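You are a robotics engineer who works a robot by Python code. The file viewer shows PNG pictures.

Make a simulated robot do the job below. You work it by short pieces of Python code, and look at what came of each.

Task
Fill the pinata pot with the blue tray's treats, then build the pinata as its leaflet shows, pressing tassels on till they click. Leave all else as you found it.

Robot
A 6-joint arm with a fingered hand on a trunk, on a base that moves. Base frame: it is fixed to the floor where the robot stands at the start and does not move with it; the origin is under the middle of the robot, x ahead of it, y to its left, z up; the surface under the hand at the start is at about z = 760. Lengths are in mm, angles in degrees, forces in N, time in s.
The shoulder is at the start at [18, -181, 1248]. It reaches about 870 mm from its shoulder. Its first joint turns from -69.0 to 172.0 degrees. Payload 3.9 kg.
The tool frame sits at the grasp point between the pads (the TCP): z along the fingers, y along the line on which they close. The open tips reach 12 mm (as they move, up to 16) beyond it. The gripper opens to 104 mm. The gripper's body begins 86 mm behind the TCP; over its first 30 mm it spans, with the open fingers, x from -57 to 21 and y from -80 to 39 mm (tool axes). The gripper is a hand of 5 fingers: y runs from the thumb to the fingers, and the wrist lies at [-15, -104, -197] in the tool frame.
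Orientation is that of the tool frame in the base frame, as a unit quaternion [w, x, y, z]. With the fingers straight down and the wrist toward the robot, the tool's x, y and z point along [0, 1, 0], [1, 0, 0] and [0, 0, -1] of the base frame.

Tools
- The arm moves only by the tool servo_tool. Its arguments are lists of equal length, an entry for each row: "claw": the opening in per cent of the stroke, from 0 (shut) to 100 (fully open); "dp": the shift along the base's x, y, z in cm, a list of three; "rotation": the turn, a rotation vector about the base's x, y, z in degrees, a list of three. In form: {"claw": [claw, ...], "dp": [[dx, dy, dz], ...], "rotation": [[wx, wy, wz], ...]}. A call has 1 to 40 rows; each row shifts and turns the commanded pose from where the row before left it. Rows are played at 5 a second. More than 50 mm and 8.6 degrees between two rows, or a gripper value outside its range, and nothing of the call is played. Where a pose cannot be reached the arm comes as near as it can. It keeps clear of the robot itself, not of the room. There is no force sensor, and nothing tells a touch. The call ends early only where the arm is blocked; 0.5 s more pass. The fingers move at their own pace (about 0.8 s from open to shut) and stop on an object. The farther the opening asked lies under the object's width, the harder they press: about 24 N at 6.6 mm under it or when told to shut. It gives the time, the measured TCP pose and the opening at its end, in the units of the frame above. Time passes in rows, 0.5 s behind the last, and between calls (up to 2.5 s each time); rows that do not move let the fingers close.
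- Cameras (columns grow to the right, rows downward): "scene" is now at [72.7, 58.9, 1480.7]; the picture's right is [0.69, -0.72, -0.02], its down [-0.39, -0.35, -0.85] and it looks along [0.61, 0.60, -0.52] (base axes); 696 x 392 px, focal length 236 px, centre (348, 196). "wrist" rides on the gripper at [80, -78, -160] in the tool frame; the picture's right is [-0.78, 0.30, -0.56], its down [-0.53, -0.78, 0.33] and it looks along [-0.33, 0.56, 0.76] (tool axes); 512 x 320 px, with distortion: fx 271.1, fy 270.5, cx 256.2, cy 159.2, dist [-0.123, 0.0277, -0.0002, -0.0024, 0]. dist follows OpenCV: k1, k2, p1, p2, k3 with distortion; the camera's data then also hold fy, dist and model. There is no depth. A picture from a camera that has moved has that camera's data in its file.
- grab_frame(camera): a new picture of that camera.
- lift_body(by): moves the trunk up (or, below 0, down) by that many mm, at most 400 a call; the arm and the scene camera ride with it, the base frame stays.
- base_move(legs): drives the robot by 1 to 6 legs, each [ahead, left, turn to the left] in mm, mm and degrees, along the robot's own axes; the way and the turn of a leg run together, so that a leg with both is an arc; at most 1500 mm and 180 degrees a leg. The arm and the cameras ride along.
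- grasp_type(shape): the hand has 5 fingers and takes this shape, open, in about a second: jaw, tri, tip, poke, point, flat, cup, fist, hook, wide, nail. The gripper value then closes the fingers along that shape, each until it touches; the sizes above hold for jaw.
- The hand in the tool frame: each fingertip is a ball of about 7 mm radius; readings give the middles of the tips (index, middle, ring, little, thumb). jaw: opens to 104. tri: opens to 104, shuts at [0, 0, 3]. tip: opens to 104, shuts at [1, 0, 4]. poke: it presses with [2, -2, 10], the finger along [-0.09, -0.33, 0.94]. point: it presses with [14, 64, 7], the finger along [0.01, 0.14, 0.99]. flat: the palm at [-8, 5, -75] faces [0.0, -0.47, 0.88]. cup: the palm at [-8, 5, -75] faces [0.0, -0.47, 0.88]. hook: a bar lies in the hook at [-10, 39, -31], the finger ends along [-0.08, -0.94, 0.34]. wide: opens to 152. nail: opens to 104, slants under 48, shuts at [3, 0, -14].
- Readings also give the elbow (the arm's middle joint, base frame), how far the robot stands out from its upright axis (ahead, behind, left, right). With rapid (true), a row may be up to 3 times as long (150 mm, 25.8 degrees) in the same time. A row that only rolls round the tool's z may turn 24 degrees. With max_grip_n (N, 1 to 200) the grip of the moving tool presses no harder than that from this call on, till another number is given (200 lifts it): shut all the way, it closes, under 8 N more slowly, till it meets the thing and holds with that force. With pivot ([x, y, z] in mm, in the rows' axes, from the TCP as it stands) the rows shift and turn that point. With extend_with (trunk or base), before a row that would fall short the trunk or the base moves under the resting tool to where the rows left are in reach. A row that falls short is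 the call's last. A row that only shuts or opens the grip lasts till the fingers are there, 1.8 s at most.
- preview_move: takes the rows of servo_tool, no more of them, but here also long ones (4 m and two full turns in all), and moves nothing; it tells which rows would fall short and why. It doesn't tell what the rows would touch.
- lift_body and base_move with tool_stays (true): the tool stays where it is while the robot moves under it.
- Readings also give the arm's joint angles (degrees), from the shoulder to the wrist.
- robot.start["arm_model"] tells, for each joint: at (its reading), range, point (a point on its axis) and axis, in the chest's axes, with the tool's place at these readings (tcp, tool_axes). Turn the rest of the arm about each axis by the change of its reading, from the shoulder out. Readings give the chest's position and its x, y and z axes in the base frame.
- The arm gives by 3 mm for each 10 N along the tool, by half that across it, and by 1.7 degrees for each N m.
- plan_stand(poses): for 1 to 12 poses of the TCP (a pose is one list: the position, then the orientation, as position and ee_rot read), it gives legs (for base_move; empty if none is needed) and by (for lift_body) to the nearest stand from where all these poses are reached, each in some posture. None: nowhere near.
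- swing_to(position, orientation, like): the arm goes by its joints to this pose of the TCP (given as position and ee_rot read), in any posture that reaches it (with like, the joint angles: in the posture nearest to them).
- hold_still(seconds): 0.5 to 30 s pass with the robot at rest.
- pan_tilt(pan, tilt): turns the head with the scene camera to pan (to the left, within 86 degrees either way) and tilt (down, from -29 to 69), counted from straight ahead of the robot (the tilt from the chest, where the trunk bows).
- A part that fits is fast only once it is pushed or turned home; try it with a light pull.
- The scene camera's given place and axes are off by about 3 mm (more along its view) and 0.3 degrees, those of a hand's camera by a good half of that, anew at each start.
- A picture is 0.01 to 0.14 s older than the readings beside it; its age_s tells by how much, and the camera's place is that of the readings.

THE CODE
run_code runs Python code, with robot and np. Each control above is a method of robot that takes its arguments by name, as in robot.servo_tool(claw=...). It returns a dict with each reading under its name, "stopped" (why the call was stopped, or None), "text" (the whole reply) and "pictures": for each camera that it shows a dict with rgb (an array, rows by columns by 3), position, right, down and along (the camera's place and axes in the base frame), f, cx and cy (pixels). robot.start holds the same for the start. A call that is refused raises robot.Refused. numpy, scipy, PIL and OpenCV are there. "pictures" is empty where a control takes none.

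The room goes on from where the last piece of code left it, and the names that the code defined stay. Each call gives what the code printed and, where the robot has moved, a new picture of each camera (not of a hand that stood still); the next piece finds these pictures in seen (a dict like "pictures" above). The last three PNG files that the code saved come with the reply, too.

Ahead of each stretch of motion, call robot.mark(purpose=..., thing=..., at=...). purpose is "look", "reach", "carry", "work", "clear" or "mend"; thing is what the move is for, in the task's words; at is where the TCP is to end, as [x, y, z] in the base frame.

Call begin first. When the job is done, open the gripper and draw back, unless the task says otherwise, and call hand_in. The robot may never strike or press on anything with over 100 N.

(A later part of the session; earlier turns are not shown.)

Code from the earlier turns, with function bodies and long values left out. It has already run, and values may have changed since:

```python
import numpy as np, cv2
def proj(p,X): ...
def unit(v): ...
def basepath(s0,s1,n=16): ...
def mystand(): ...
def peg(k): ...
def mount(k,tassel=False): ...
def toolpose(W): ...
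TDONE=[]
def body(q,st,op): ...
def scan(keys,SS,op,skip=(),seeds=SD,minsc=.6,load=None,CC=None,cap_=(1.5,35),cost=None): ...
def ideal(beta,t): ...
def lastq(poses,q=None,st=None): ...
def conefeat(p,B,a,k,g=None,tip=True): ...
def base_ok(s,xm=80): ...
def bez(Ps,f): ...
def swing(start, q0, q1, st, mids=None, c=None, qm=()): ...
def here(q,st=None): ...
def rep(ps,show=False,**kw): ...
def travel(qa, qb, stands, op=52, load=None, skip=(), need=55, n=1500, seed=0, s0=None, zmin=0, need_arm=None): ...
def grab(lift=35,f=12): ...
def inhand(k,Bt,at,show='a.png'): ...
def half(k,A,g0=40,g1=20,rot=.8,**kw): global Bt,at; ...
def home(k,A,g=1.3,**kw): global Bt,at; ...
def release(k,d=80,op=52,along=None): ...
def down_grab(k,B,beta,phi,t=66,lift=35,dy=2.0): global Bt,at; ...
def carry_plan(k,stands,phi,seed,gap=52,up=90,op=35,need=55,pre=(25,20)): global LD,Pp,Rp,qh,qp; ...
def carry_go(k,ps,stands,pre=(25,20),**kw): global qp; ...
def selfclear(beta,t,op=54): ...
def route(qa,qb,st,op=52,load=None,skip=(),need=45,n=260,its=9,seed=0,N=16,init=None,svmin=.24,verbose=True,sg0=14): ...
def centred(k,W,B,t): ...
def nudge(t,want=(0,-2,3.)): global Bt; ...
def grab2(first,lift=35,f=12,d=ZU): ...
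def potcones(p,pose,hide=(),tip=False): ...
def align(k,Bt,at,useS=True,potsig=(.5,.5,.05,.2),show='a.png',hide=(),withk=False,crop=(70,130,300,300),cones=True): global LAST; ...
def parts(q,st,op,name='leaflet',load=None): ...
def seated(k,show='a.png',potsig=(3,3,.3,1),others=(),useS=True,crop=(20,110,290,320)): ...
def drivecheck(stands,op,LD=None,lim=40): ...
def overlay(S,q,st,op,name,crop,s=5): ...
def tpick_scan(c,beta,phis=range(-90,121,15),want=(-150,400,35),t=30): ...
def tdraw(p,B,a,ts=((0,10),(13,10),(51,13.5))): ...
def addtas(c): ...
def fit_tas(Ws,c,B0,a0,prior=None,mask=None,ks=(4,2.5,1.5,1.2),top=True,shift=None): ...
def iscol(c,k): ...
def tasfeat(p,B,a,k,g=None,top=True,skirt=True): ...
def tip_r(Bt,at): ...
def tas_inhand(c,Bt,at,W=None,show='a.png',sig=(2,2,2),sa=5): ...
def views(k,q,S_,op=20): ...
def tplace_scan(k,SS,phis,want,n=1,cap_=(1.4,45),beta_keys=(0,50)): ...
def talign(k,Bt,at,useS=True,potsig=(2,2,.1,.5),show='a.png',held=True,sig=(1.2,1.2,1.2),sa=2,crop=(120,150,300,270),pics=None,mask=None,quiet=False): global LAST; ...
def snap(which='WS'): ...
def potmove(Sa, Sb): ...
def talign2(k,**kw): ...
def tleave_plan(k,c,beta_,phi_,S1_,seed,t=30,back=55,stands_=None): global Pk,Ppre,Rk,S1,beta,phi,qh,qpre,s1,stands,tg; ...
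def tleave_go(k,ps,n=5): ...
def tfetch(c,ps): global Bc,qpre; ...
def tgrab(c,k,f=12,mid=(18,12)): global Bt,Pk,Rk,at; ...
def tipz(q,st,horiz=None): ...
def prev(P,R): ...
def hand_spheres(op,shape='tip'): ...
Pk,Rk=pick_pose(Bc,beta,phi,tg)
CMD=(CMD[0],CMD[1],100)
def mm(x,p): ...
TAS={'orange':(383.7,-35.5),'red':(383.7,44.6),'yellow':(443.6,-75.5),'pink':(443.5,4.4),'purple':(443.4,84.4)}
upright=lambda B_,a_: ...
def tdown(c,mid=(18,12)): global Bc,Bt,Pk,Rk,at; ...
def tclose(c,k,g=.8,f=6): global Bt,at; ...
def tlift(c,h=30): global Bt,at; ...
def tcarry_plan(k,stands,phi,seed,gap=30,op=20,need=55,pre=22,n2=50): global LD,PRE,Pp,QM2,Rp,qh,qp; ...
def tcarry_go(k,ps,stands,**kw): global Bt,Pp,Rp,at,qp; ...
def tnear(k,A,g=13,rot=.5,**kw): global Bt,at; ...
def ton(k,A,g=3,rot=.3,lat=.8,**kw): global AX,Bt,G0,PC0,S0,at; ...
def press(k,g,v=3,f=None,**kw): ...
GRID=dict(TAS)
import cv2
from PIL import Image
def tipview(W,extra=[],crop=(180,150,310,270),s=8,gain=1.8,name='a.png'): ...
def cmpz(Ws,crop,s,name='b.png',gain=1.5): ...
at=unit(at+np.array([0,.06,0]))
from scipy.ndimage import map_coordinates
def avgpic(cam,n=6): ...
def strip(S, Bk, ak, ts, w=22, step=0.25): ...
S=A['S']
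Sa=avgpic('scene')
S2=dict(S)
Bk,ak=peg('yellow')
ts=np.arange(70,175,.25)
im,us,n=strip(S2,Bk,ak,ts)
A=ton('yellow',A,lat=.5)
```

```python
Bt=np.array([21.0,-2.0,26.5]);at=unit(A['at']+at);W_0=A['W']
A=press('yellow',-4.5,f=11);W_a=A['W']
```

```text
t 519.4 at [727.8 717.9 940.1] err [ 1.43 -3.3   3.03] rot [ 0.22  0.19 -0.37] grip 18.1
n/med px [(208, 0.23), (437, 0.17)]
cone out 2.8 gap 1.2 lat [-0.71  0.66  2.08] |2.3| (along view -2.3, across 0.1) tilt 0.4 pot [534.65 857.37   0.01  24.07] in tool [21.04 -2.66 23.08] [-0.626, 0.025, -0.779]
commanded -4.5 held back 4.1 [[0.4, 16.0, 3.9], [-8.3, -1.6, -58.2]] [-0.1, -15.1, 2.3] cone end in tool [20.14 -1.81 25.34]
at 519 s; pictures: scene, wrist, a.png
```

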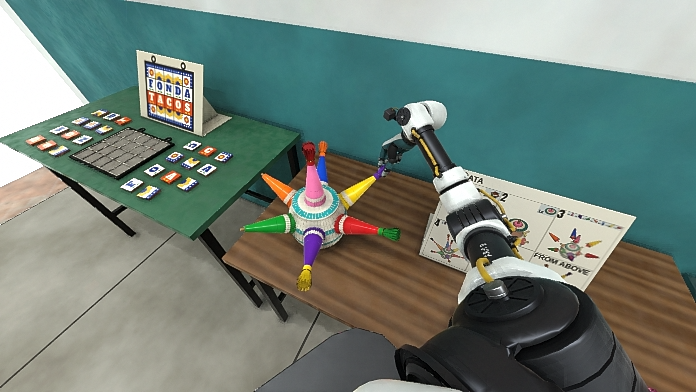

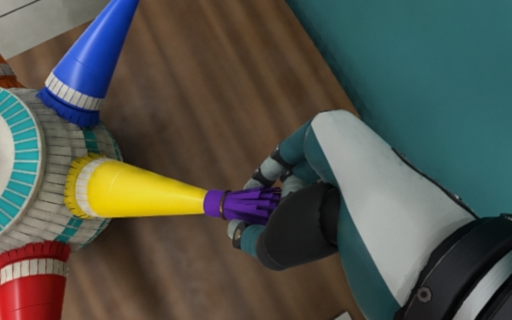

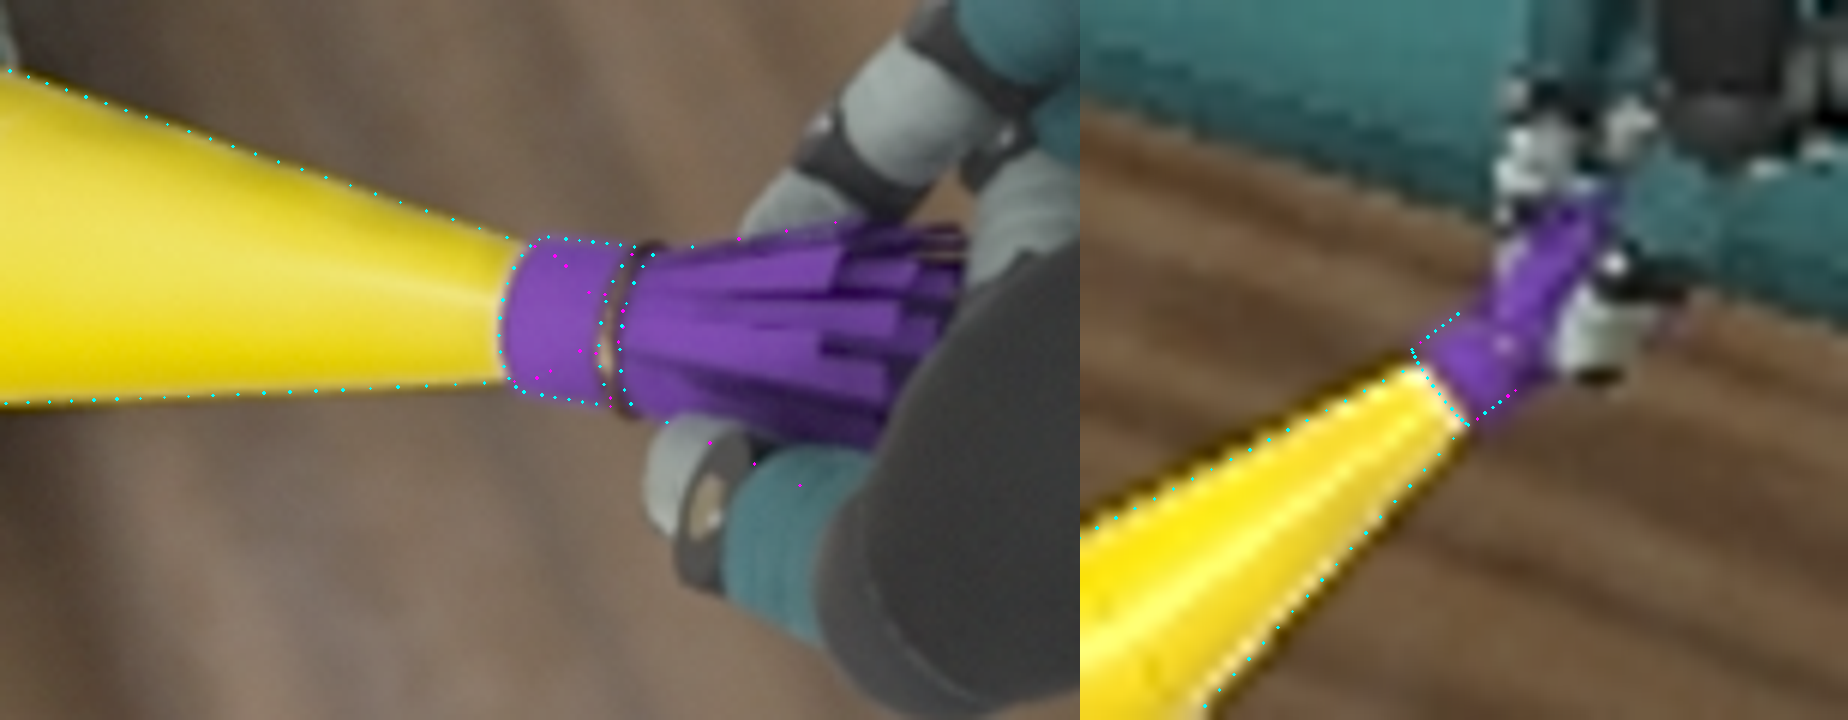

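```python
Bt,at=A['Bt'],A['at']
A=press('yellow',4.5,slide=6);cmpz([W_a,A['W']],(40,135,260,240),7,gain=1.1)
```

```text
t 520.5 at [732.5 715.8 941.5] err [-0.49 -0.64  0.63] rot [0.22 0.24 0.01] grip 18.0
n/med px [(203, 0.24), (432, 0.16)]
cone out 5.2 gap 2.3 lat [-1.25  0.89  3.34] |3.7| (along view -3.7, across 0.0) tilt 1.3 pot [535.   856.75   0.04  24.02] in tool [21.34 -3.51 22.11] [-0.606, 0.028, -0.795]
commanded 4.5 held back 0.2 [[0.4, 16.0, 3.9], [-8.3, -1.6, -58.2]] [-0.1, -15.1, 2.3] cone end in tool [20.26 -1.97 26.04]
at 521 s; pictures: scene, wrist, a.png, b.png
```

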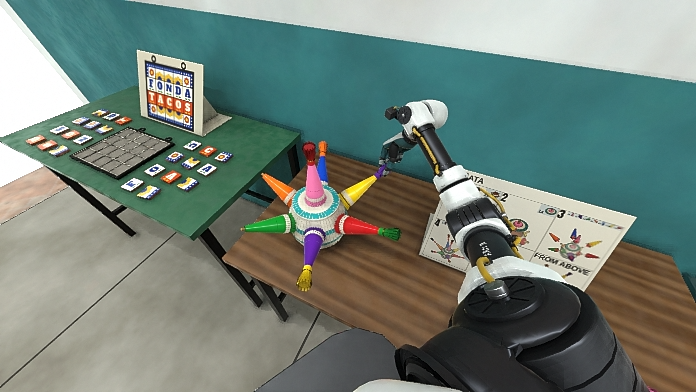

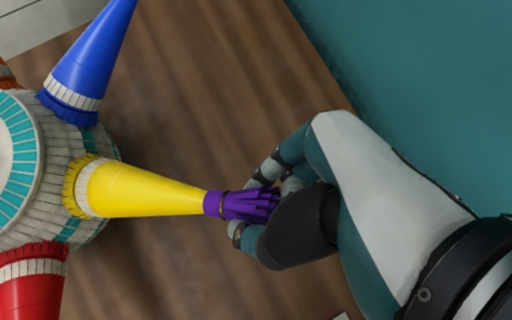

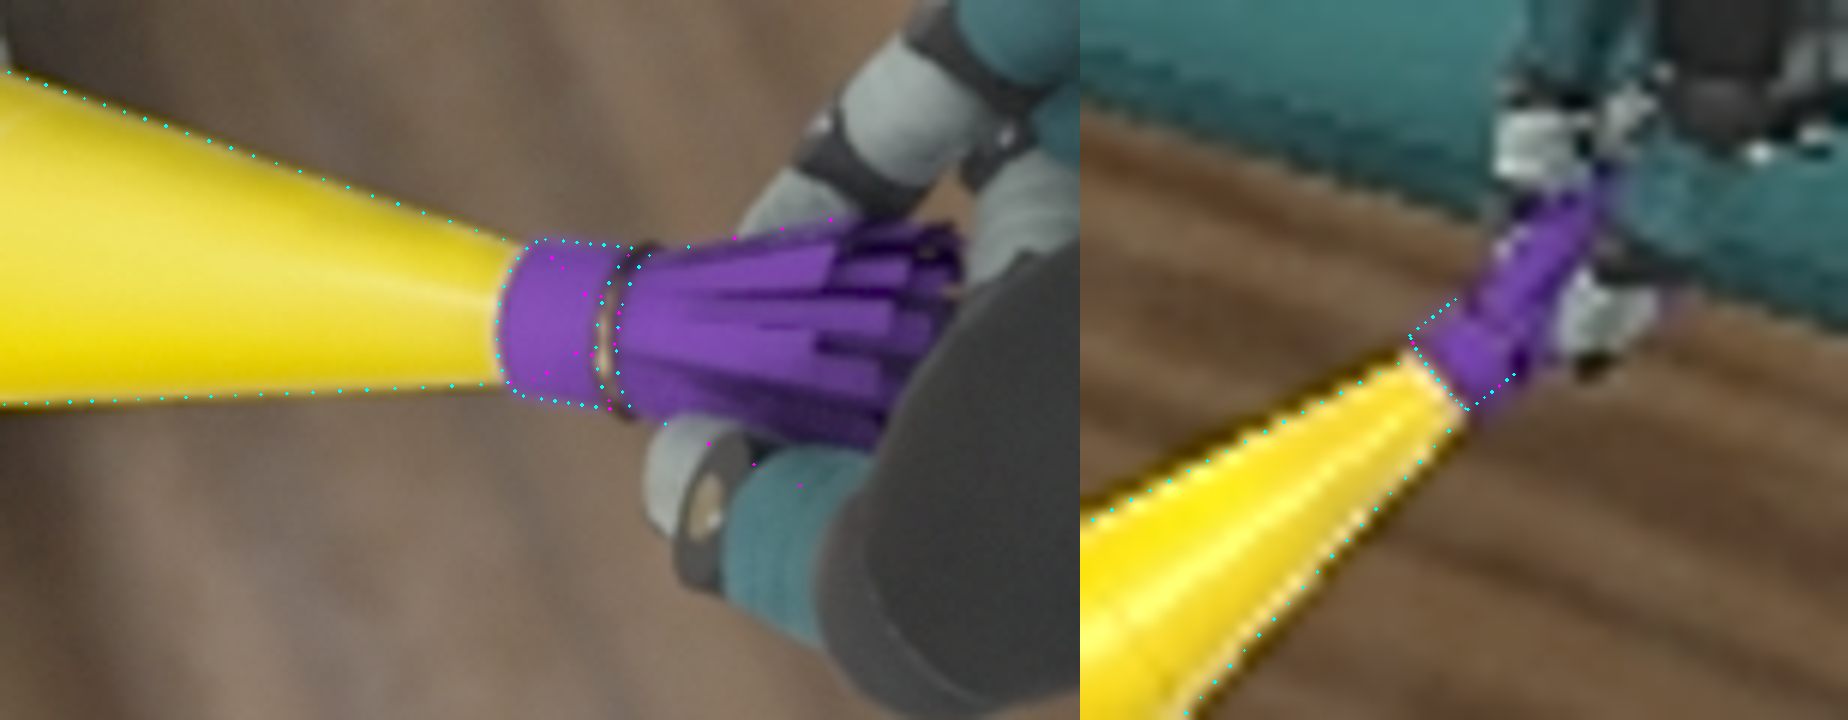

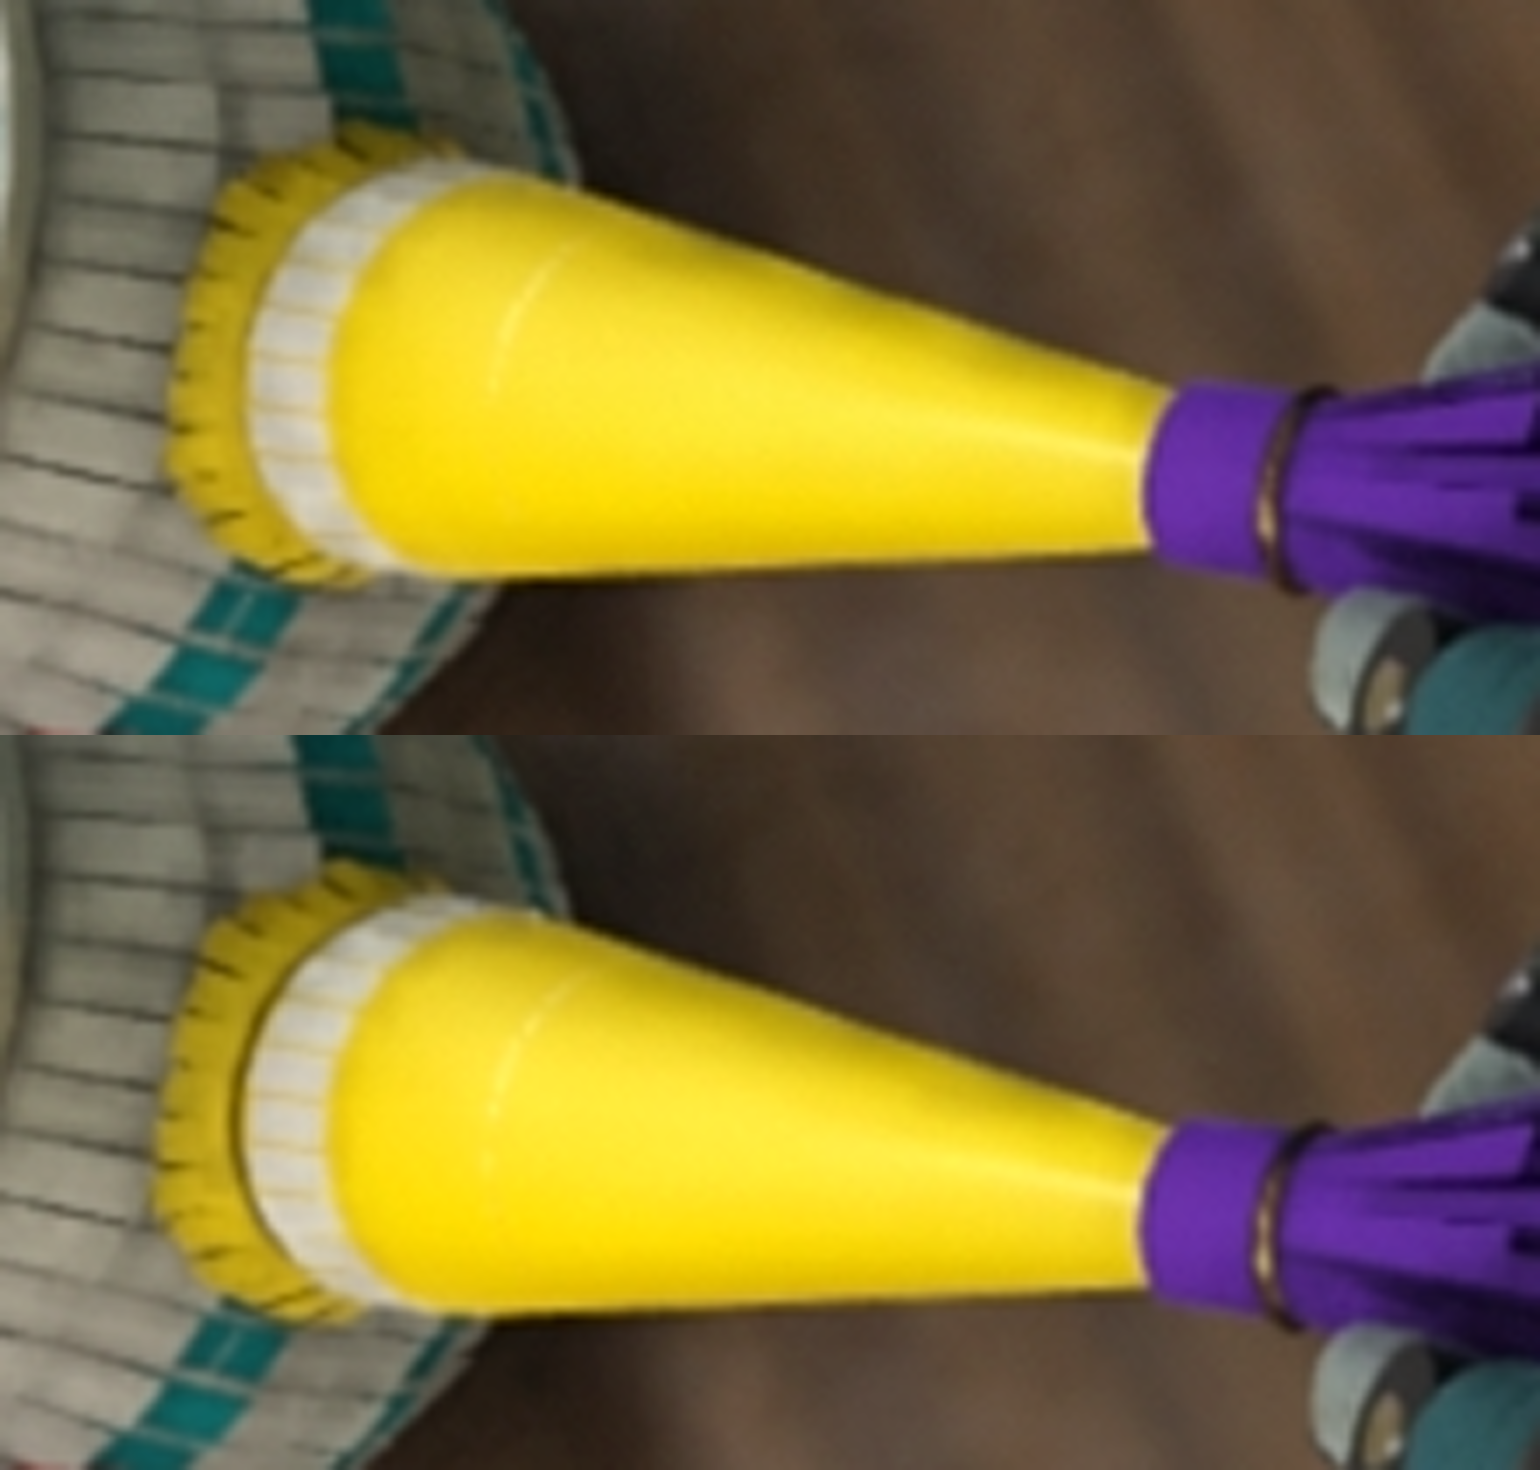

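```python
A=press('yellow',-2.5,slide=6);cmpz([W_a,A['W']],(40,135,260,240),7,gain=1.1)
TDONE.append('yellow');mount('yellow',True)
tpick_scan('pink',-38,phis=range(-45,46,15),want=(-150,350,30),t=33)
```

```text
t 521.6 at [727.5 718.2 940.1] err [-0.34 -1.94  2.18] rot [ 0.09  0.28 -0.06] grip 18.3
n/med px [(206, 0.24), (437, 0.18)]
cone out 2.9 gap 2.1 lat [-1.15  0.86  3.12] |3.4| (along view -3.4, across 0.0) tilt 1.5 pot [535.15 858.53   0.04  24.08] in tool [21.09 -3.35 21.84] [-0.608, 0.03, -0.794]
commanded -2.5 held back 1.7 [[0.4, 16.0, 3.9], [-8.3, -1.6, -58.2]] [-0.1, -15.1, 2.3] cone end in tool [20.03 -1.94 25.46]
pink -38 -45 [(1.0, 1.92, 30, 'table', (-160, 350, 30, 0), [-2, 36, 86, -15, -72, 32]), (1.0, 1.56, 30, 'table', (-130, 350, 30, 0), [-9, 38, 93, -14, -75, 36])]
pink -38 -30 [(0.99, 1.66, 30, 'table', (-190, 350, 30, 0), [-5, 41, 86, -9, -58, 24]), (0.99, 1.97, 30, 'table', (-160, 300, 30, 0), [-6, 34, 93, -15, -65, 23])]
pink -38 -15 [(0.99, 1.58, 30, 'table', (-190, 300, 30, 0), [-8, 39, 92, -7, -51, 14]), (0.98, 1.97, 30, 'table', (-220, 300, 30, 0), [-1, 38, 85, -5, -50, 8])]
pink -38 0 [(0.98, 1.54, 30, 'table', (-190, 250, 30, 0), [-9, 38, 96, 0, -45, -1]), (0.98, 1.47, 30, 'table', (-160, 350, 20, 0), [-7, 40, 93, 12, -38, -15])]
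pink -38 15 [(0.97, 1.4, 30, 'table', (-190, 350, 20, 0), [-3, 45, 88, 40, -34, -46]), (0.97, 1.62, 30, 'table', (-250, 250, 30, 0), [0, 42, 85, 26, -35, -32])]
pink -38 30 [(0.97, 1.48, 30, 'table', (-280, 250, 30, 0), [8, 46, 76, 59, -36, -69]), (0.97, 1.62, 30, 'table', (-190, 300, 20, 0), [0, 45, 90, 58, -38, -69])]
pink -38 45 [(0.97, 1.52, 30, 'table', (-280, 250, 30, 0), [13, 50, 67, 84, -46, -100]), (0.97, 1.54, 30, 'table', (-190, 300, 20, 0), [4, 49, 82, 83, -46, -98])]
at 522 s; pictures: scene, wrist, a.png, b.png
```

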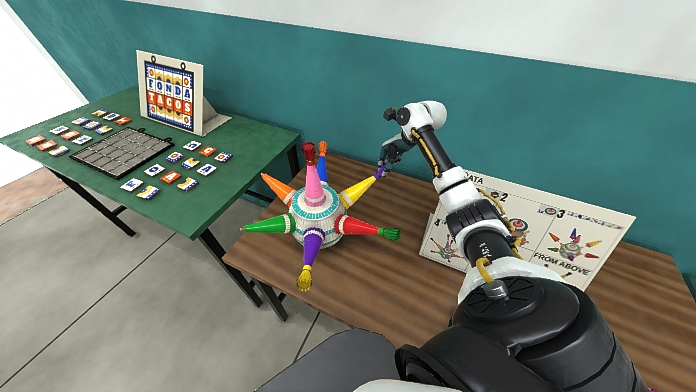

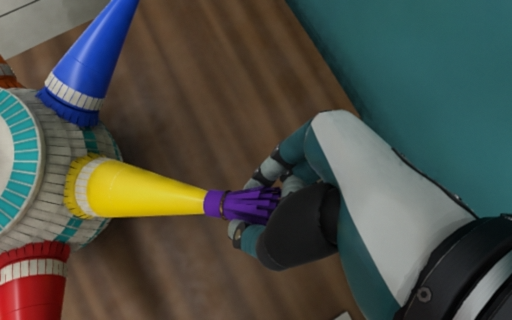

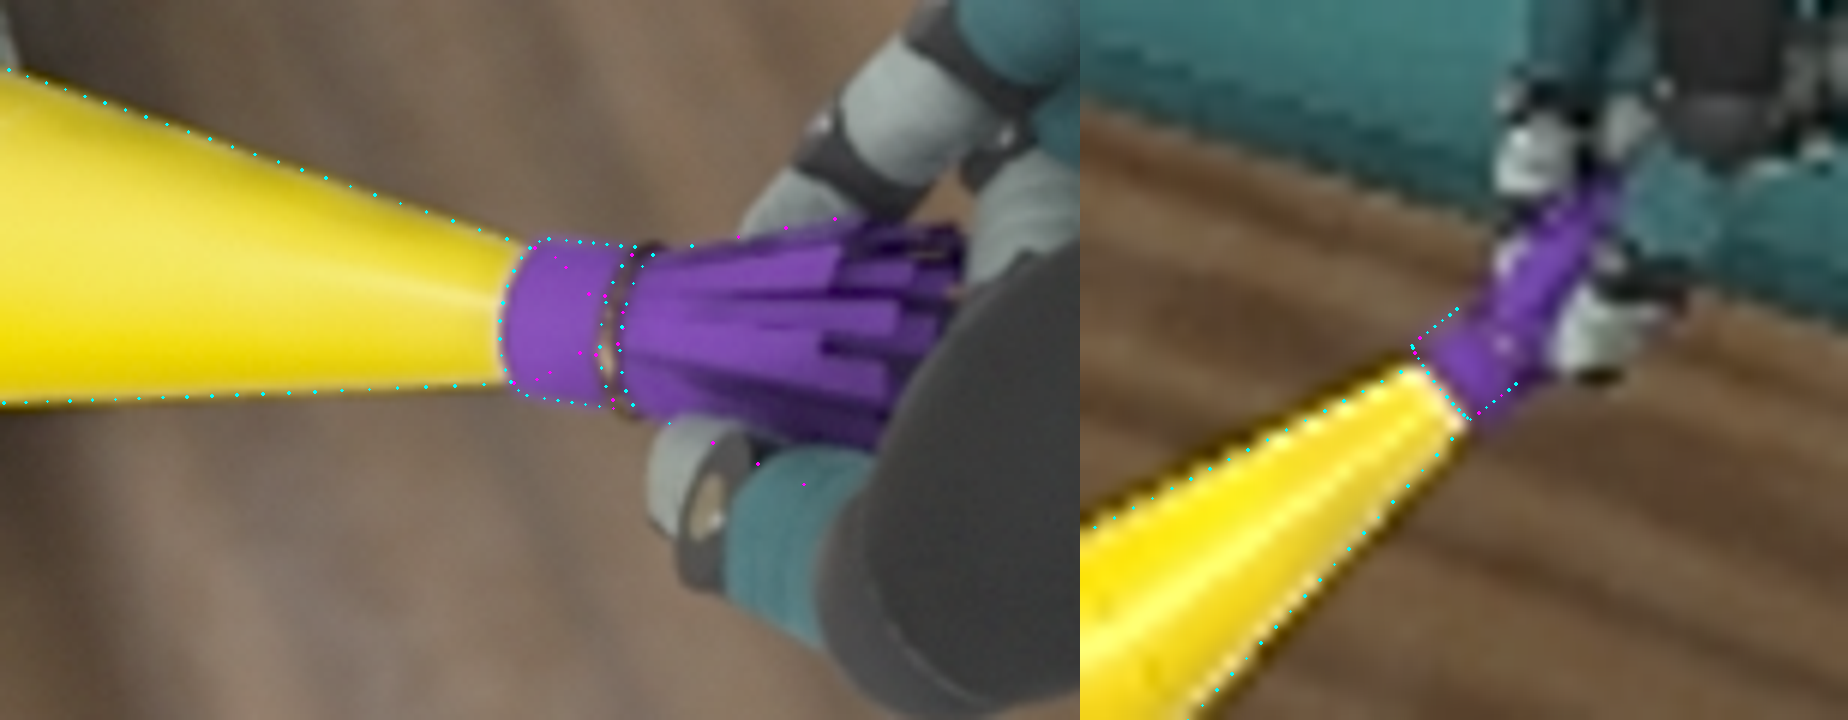

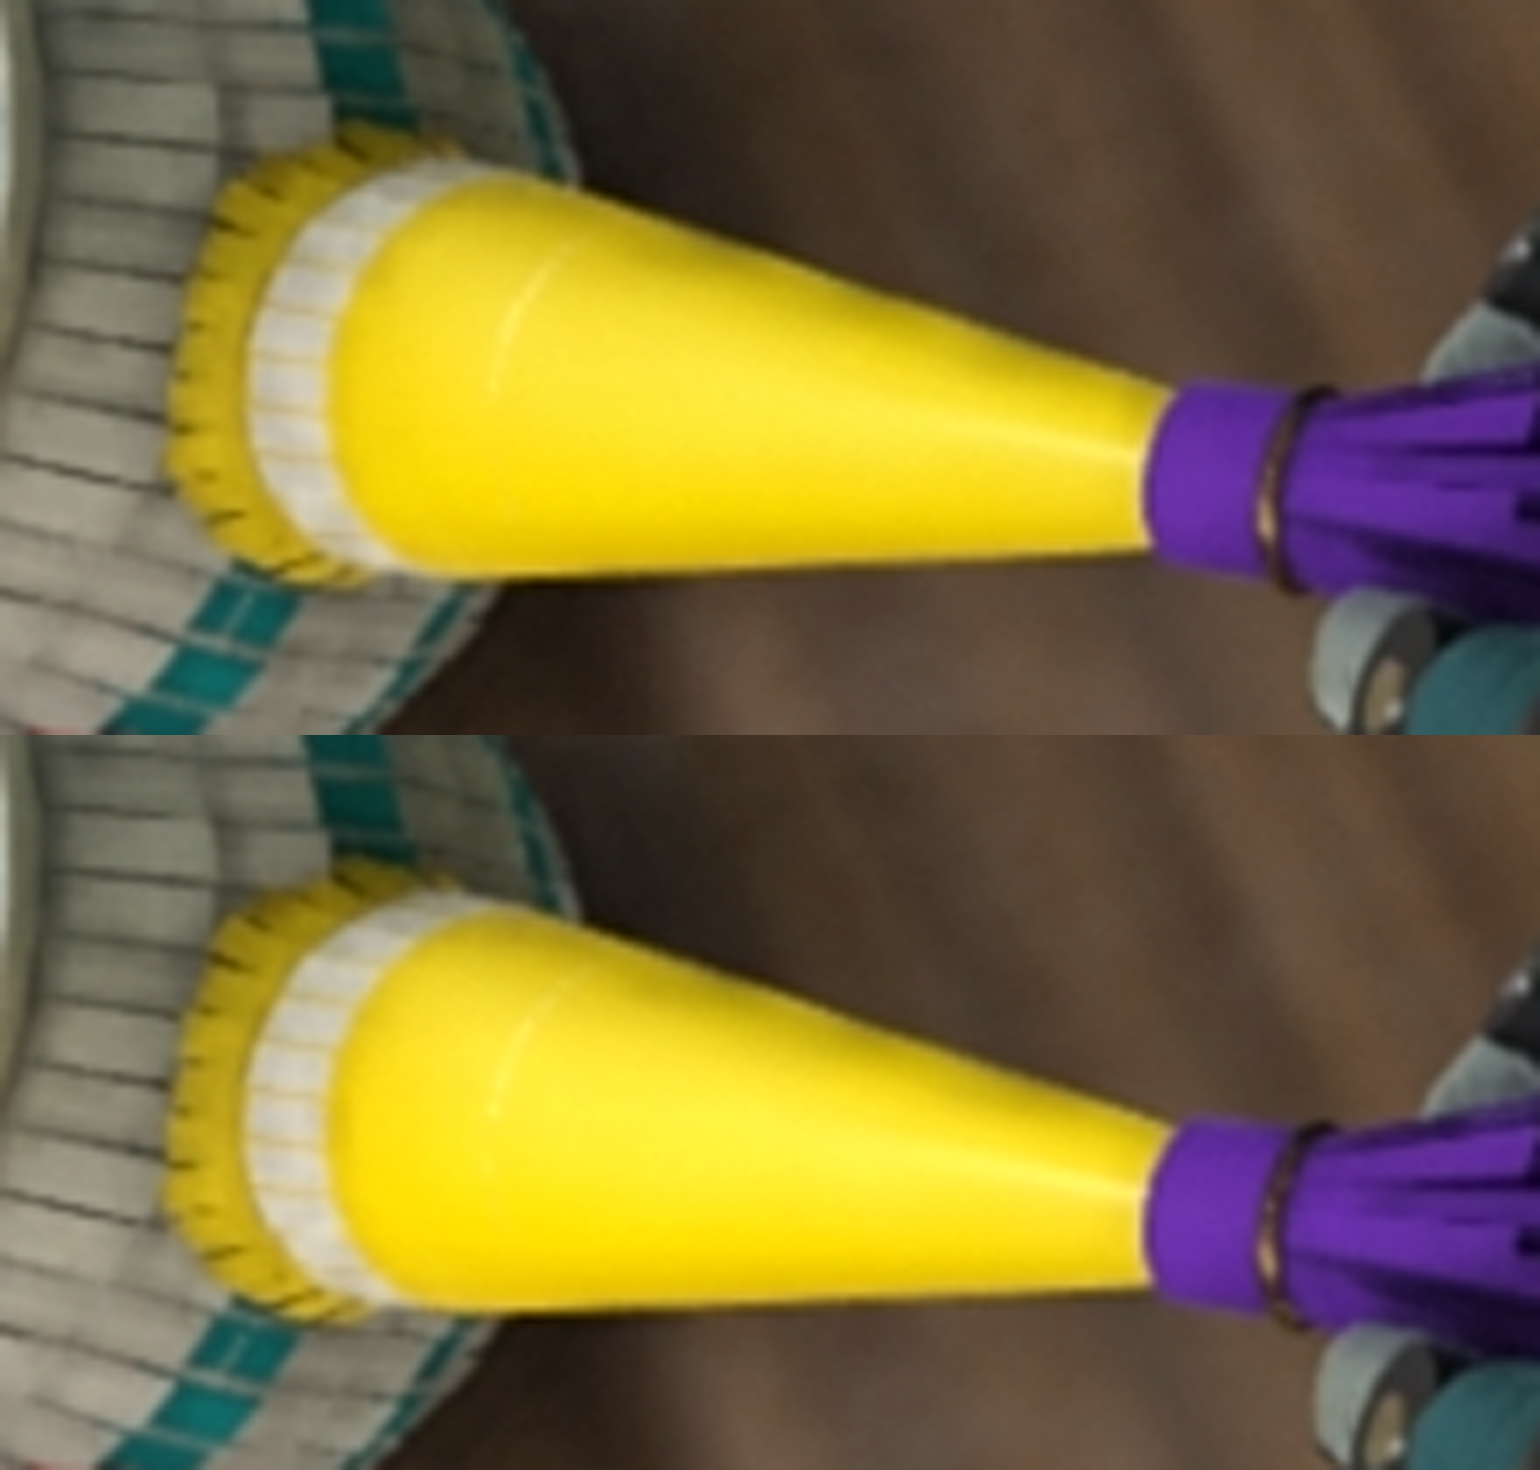

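```python
S1=(-190,320,30,0);p=np.array(basepath(mystand(),S1));print(p[::max(1,len(p)//6)].round(),all(base_ok(s,85) for s in p))
ps=tleave_plan('yellow','pink',-38,-25,S1,[-6,39,90,-9,-55,18],t=33)
```

```text
[[  68.  546.   58.    2.]
 [  41.  509.   54.    2.]
 [  11.  474.   50.    1.]
 [ -21.  440.   47.    1.]
 [ -56.  410.   43.    1.]
 [ -92.  381.   39.    1.]
 [-130.  355.   36.    0.]
 [-170.  331.   32.    0.]] True
qk [ -5.  38.  88. -10. -57.  19.] [0.59] {'table': (31, 0, 'hand'), 't_pink': (-2, 0, 'hand')}
qpre [ -6.  43. 100.  -5. -68.  19.] [0.52] {'t_pink': (35, 0, 'hand')}
travel [ 19.  56. 115.  47. -95.  24.] cost 596 clear 60 sv 0.28 here [ 690.  692. 1032.] there [ 428.  159. 1030.]
drive {'c_yellow': (60, 'hand'), 'leaflet': (59, 'hand')} maxx 68 legs 564 tcp end [ 428.    159.33 1029.84]
route cost 268 len 268 sv 0.28 clear [26. 40. 52. 63. 71. 77. 81. 83. 83. 81. 79. 76. 72. 68. 64. 60.]
rows 10 ikerr 0.0002 margin 16 maxdq 10 qend [ 19.  56. 115.  47. -95.  24.] clear {'c_yellow': (-2, 0, 'hand')}
  sv min 0.28 j2 min 46
[-2, 6, 7, 28, 50, 71, 82, 77]
rows 8 ikerr 0.0001 margin 22 maxdq 10 qend [ -6.  43. 100.  -4. -68.  19.] clear {'t_pink': (35, 7, 'hand')}
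  sv min 0.28 j2 min 43
at 522 s; pictures: none, as the robot has not moved
```

```python
ps=tleave_go('yellow',ps)
```

```text
t 524.1 at [ 759.2  706.8 1016.1] err [-0.34 -1.33 -0.24] rot [-0.05 -0.12  0.03] grip 45.4
n/med px [(223, 0.19), (431, 0.16)]
cone out 3.0 gap 1.6 lat [-0.72  0.43  1.82] |2.0| (along view -2.0, across -0.0) tilt 1.2 pot [535.12 856.96   0.02  24.08] in tool [ 25.79   5.14 103.78] [-0.695, 0.052, -0.717]
at 524 s; pictures: scene, wrist, a.png
```

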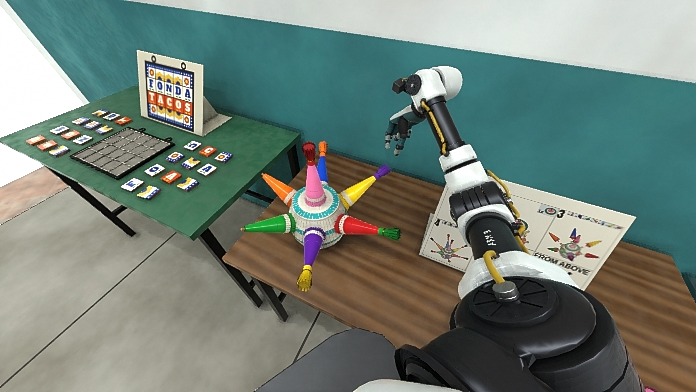

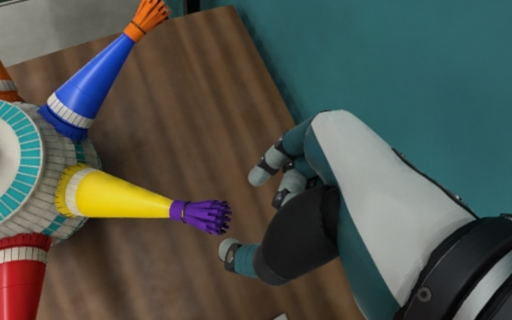

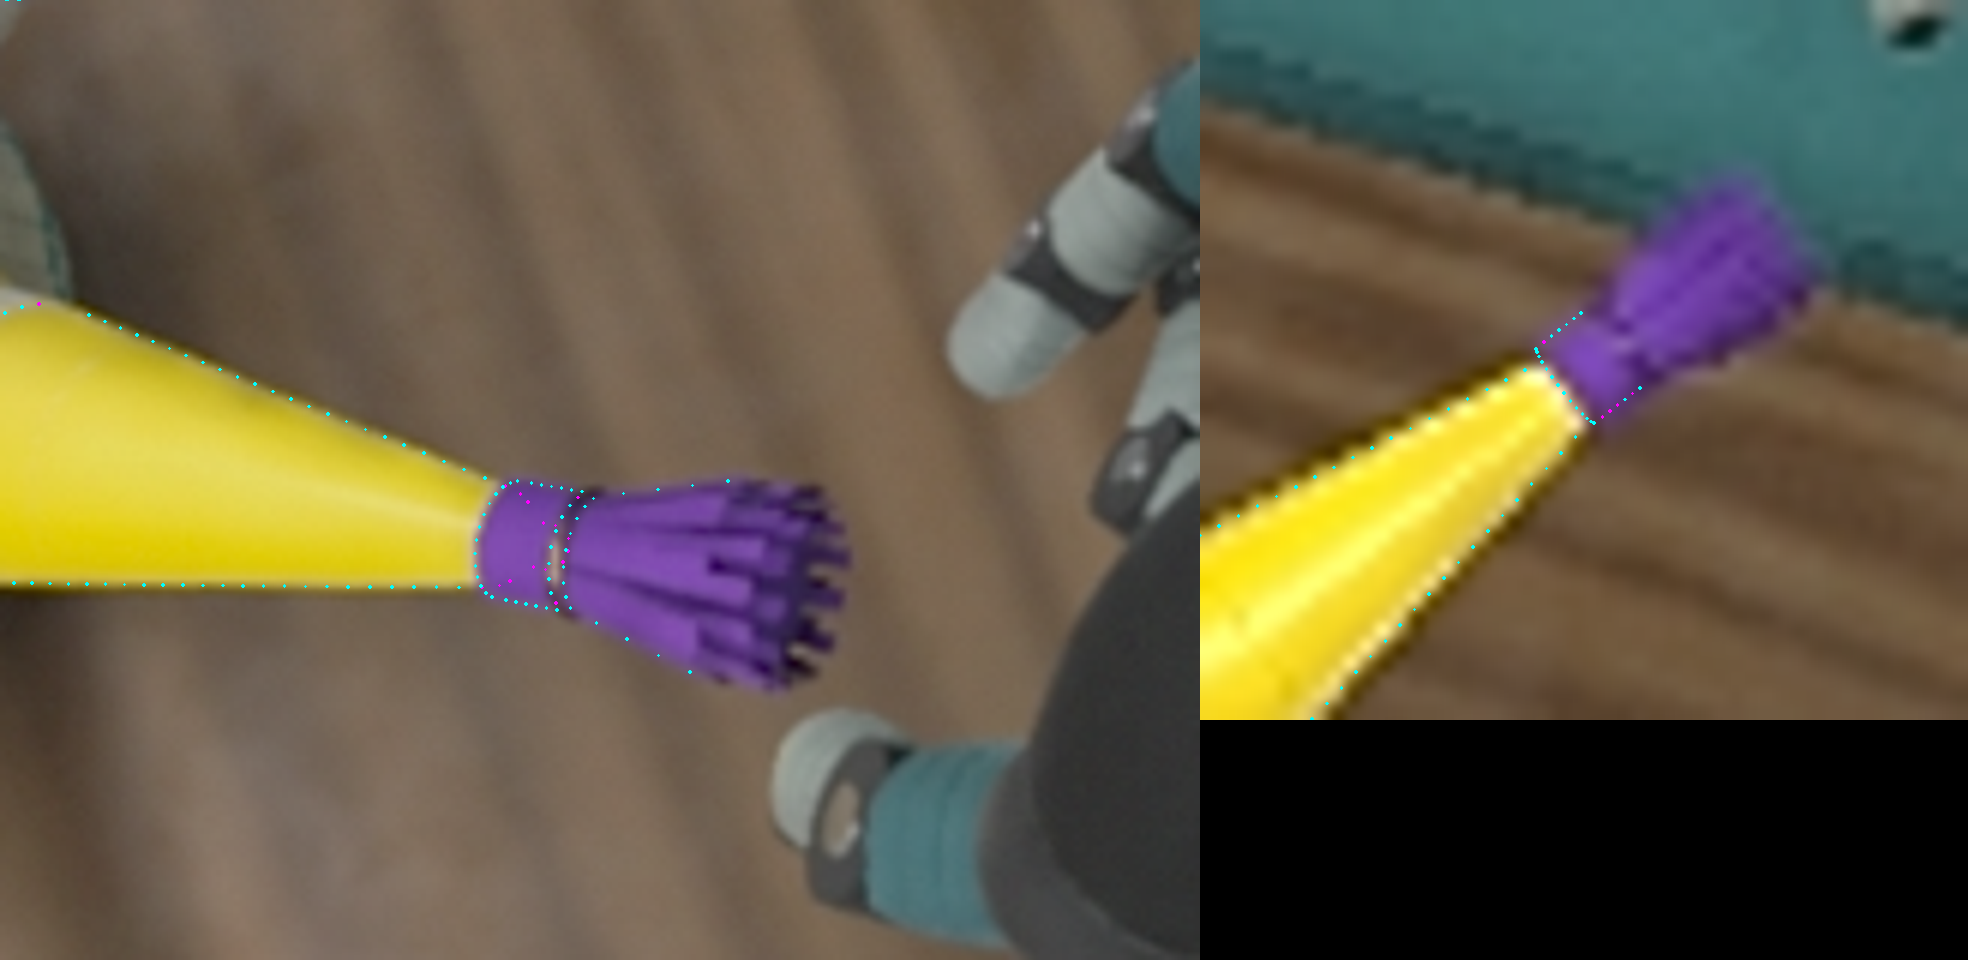

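```python
tfetch('pink',ps);print(TAS['pink'],GRID['pink']);S_floor4=seen['scene']
```

```text
t 526.2 at [ 690.   695.8 1033.6] err [ 0.57 -0.5   2.35] rot [0.18 0.51 0.32] grip 45.4
drive clear {'c_yellow': 64, 'leaflet': 62}
base [-188.9, 321.0, 30.7] tcp [430.4, 166.5, 1032.7] t 528.9 grip 45.4
rows 9 ikerr 0.0002 margin 22 maxdq 9 qend [ -7.  45. 100.  -4. -68.  21.] clear {'t_pink': (35, 8, 'hand')}
  sv min 0.28 j2 min 45
t 531.1 at [439.4  24.  861.8] err [ 0.6   1.1  -2.03] rot [0.15 0.24 0.1 ] grip 45.4
n/med px [(42, 0.27)]
pink [443.6    3.09 766.47] [0.51 0.67 0.72 0.43 0.41]
(np.float64(443.6034774003169), np.float64(3.0858743089002334)) (443.5, 4.4)
at 531 s; pictures: scene, wrist, a.png
```

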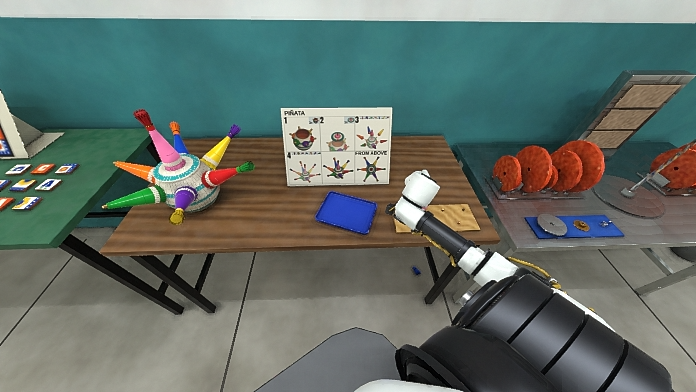

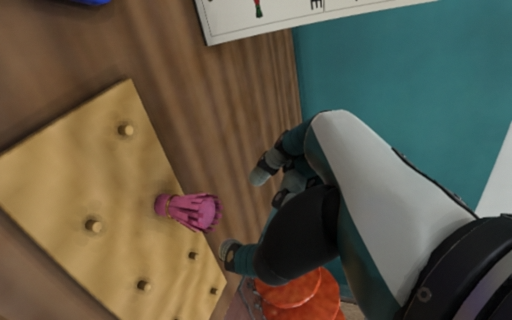

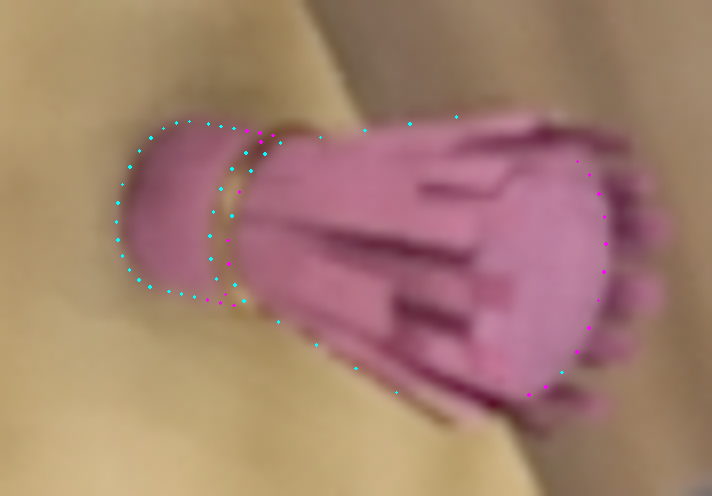

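```python
e=np.array([-.79,0,.61]);off=Rk@(1.2*e+(0,-.7,0));TAS['pink']=(443.5+off[0],4.2+off[1]);tdown('pink');W=snap('W');print(toolpose(W)[0]-CMD[0])
tipview(W,[((0,-1,3.3),(255,255,255))]+[(Bt+t*at,(0,255,255)) for t in (0,12,22,33,45)],name='a.png',gain=1.4)
```

```text
rows 5 ikerr 0.0000 margin 46 maxdq 4 qend [ -6.  39.  88. -10. -57.  21.] clear {'table': (31, 4, 'hand'), 't_pink': (-2, 4, 'hand')}
  sv min 0.52 j2 min 39
t 532.6 at [444.9   6.  799.5] err [ 1.27  1.1  -2.26] rot [ 0.3   0.2  -0.05] grip 45.4
n/med px [(37, 0.25)]
[443.06   3.61 765.99] [0.48 0.58 0.48] off centre: across 1.2, y -0.9, along 1.2 by command [ 0. -1.  3.]
[ 0.45  2.22 -1.41]
at 533 s; pictures: scene, wrist, a.png
```

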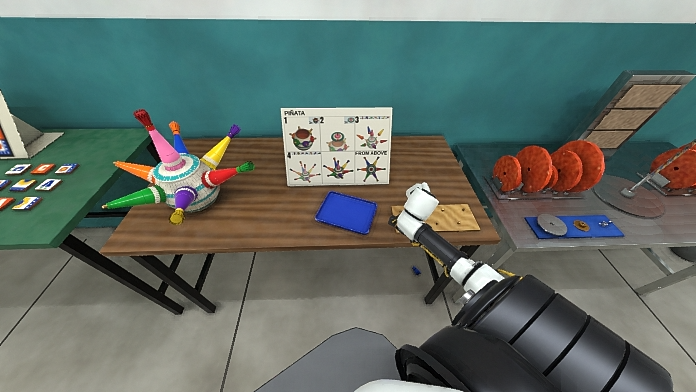

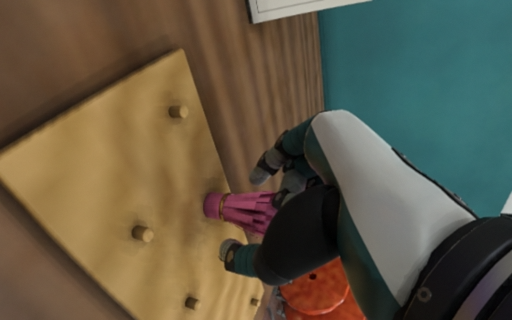

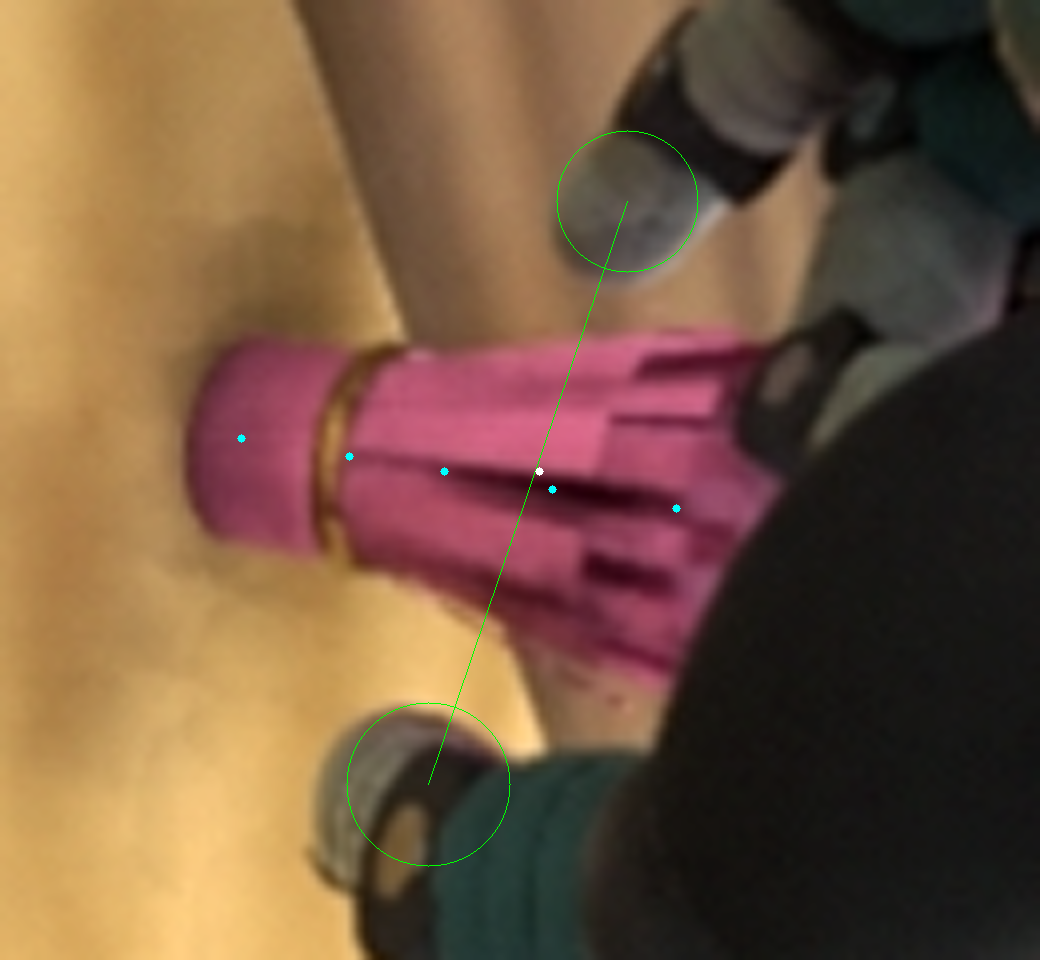

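```python
W=tclose('pink','green',g=.6);tipview(W,[((0,-1,3.3),(255,255,255))],name='b.png',gain=1.4)
```

```text
t 534.1 at [444.9   6.1 799.7] err [ 1.27  1.2  -2.06] rot [ 0.3   0.2  -0.05] grip 17.9
[[0.9, 13.8, 3.7], [-7.4, -4.2, -50.2], [-25.1, -7.0, -58.0], [-36.5, -7.9, -64.4], [0.7, -17.9, 2.6]]
at 534 s; pictures: scene, wrist, b.png
```

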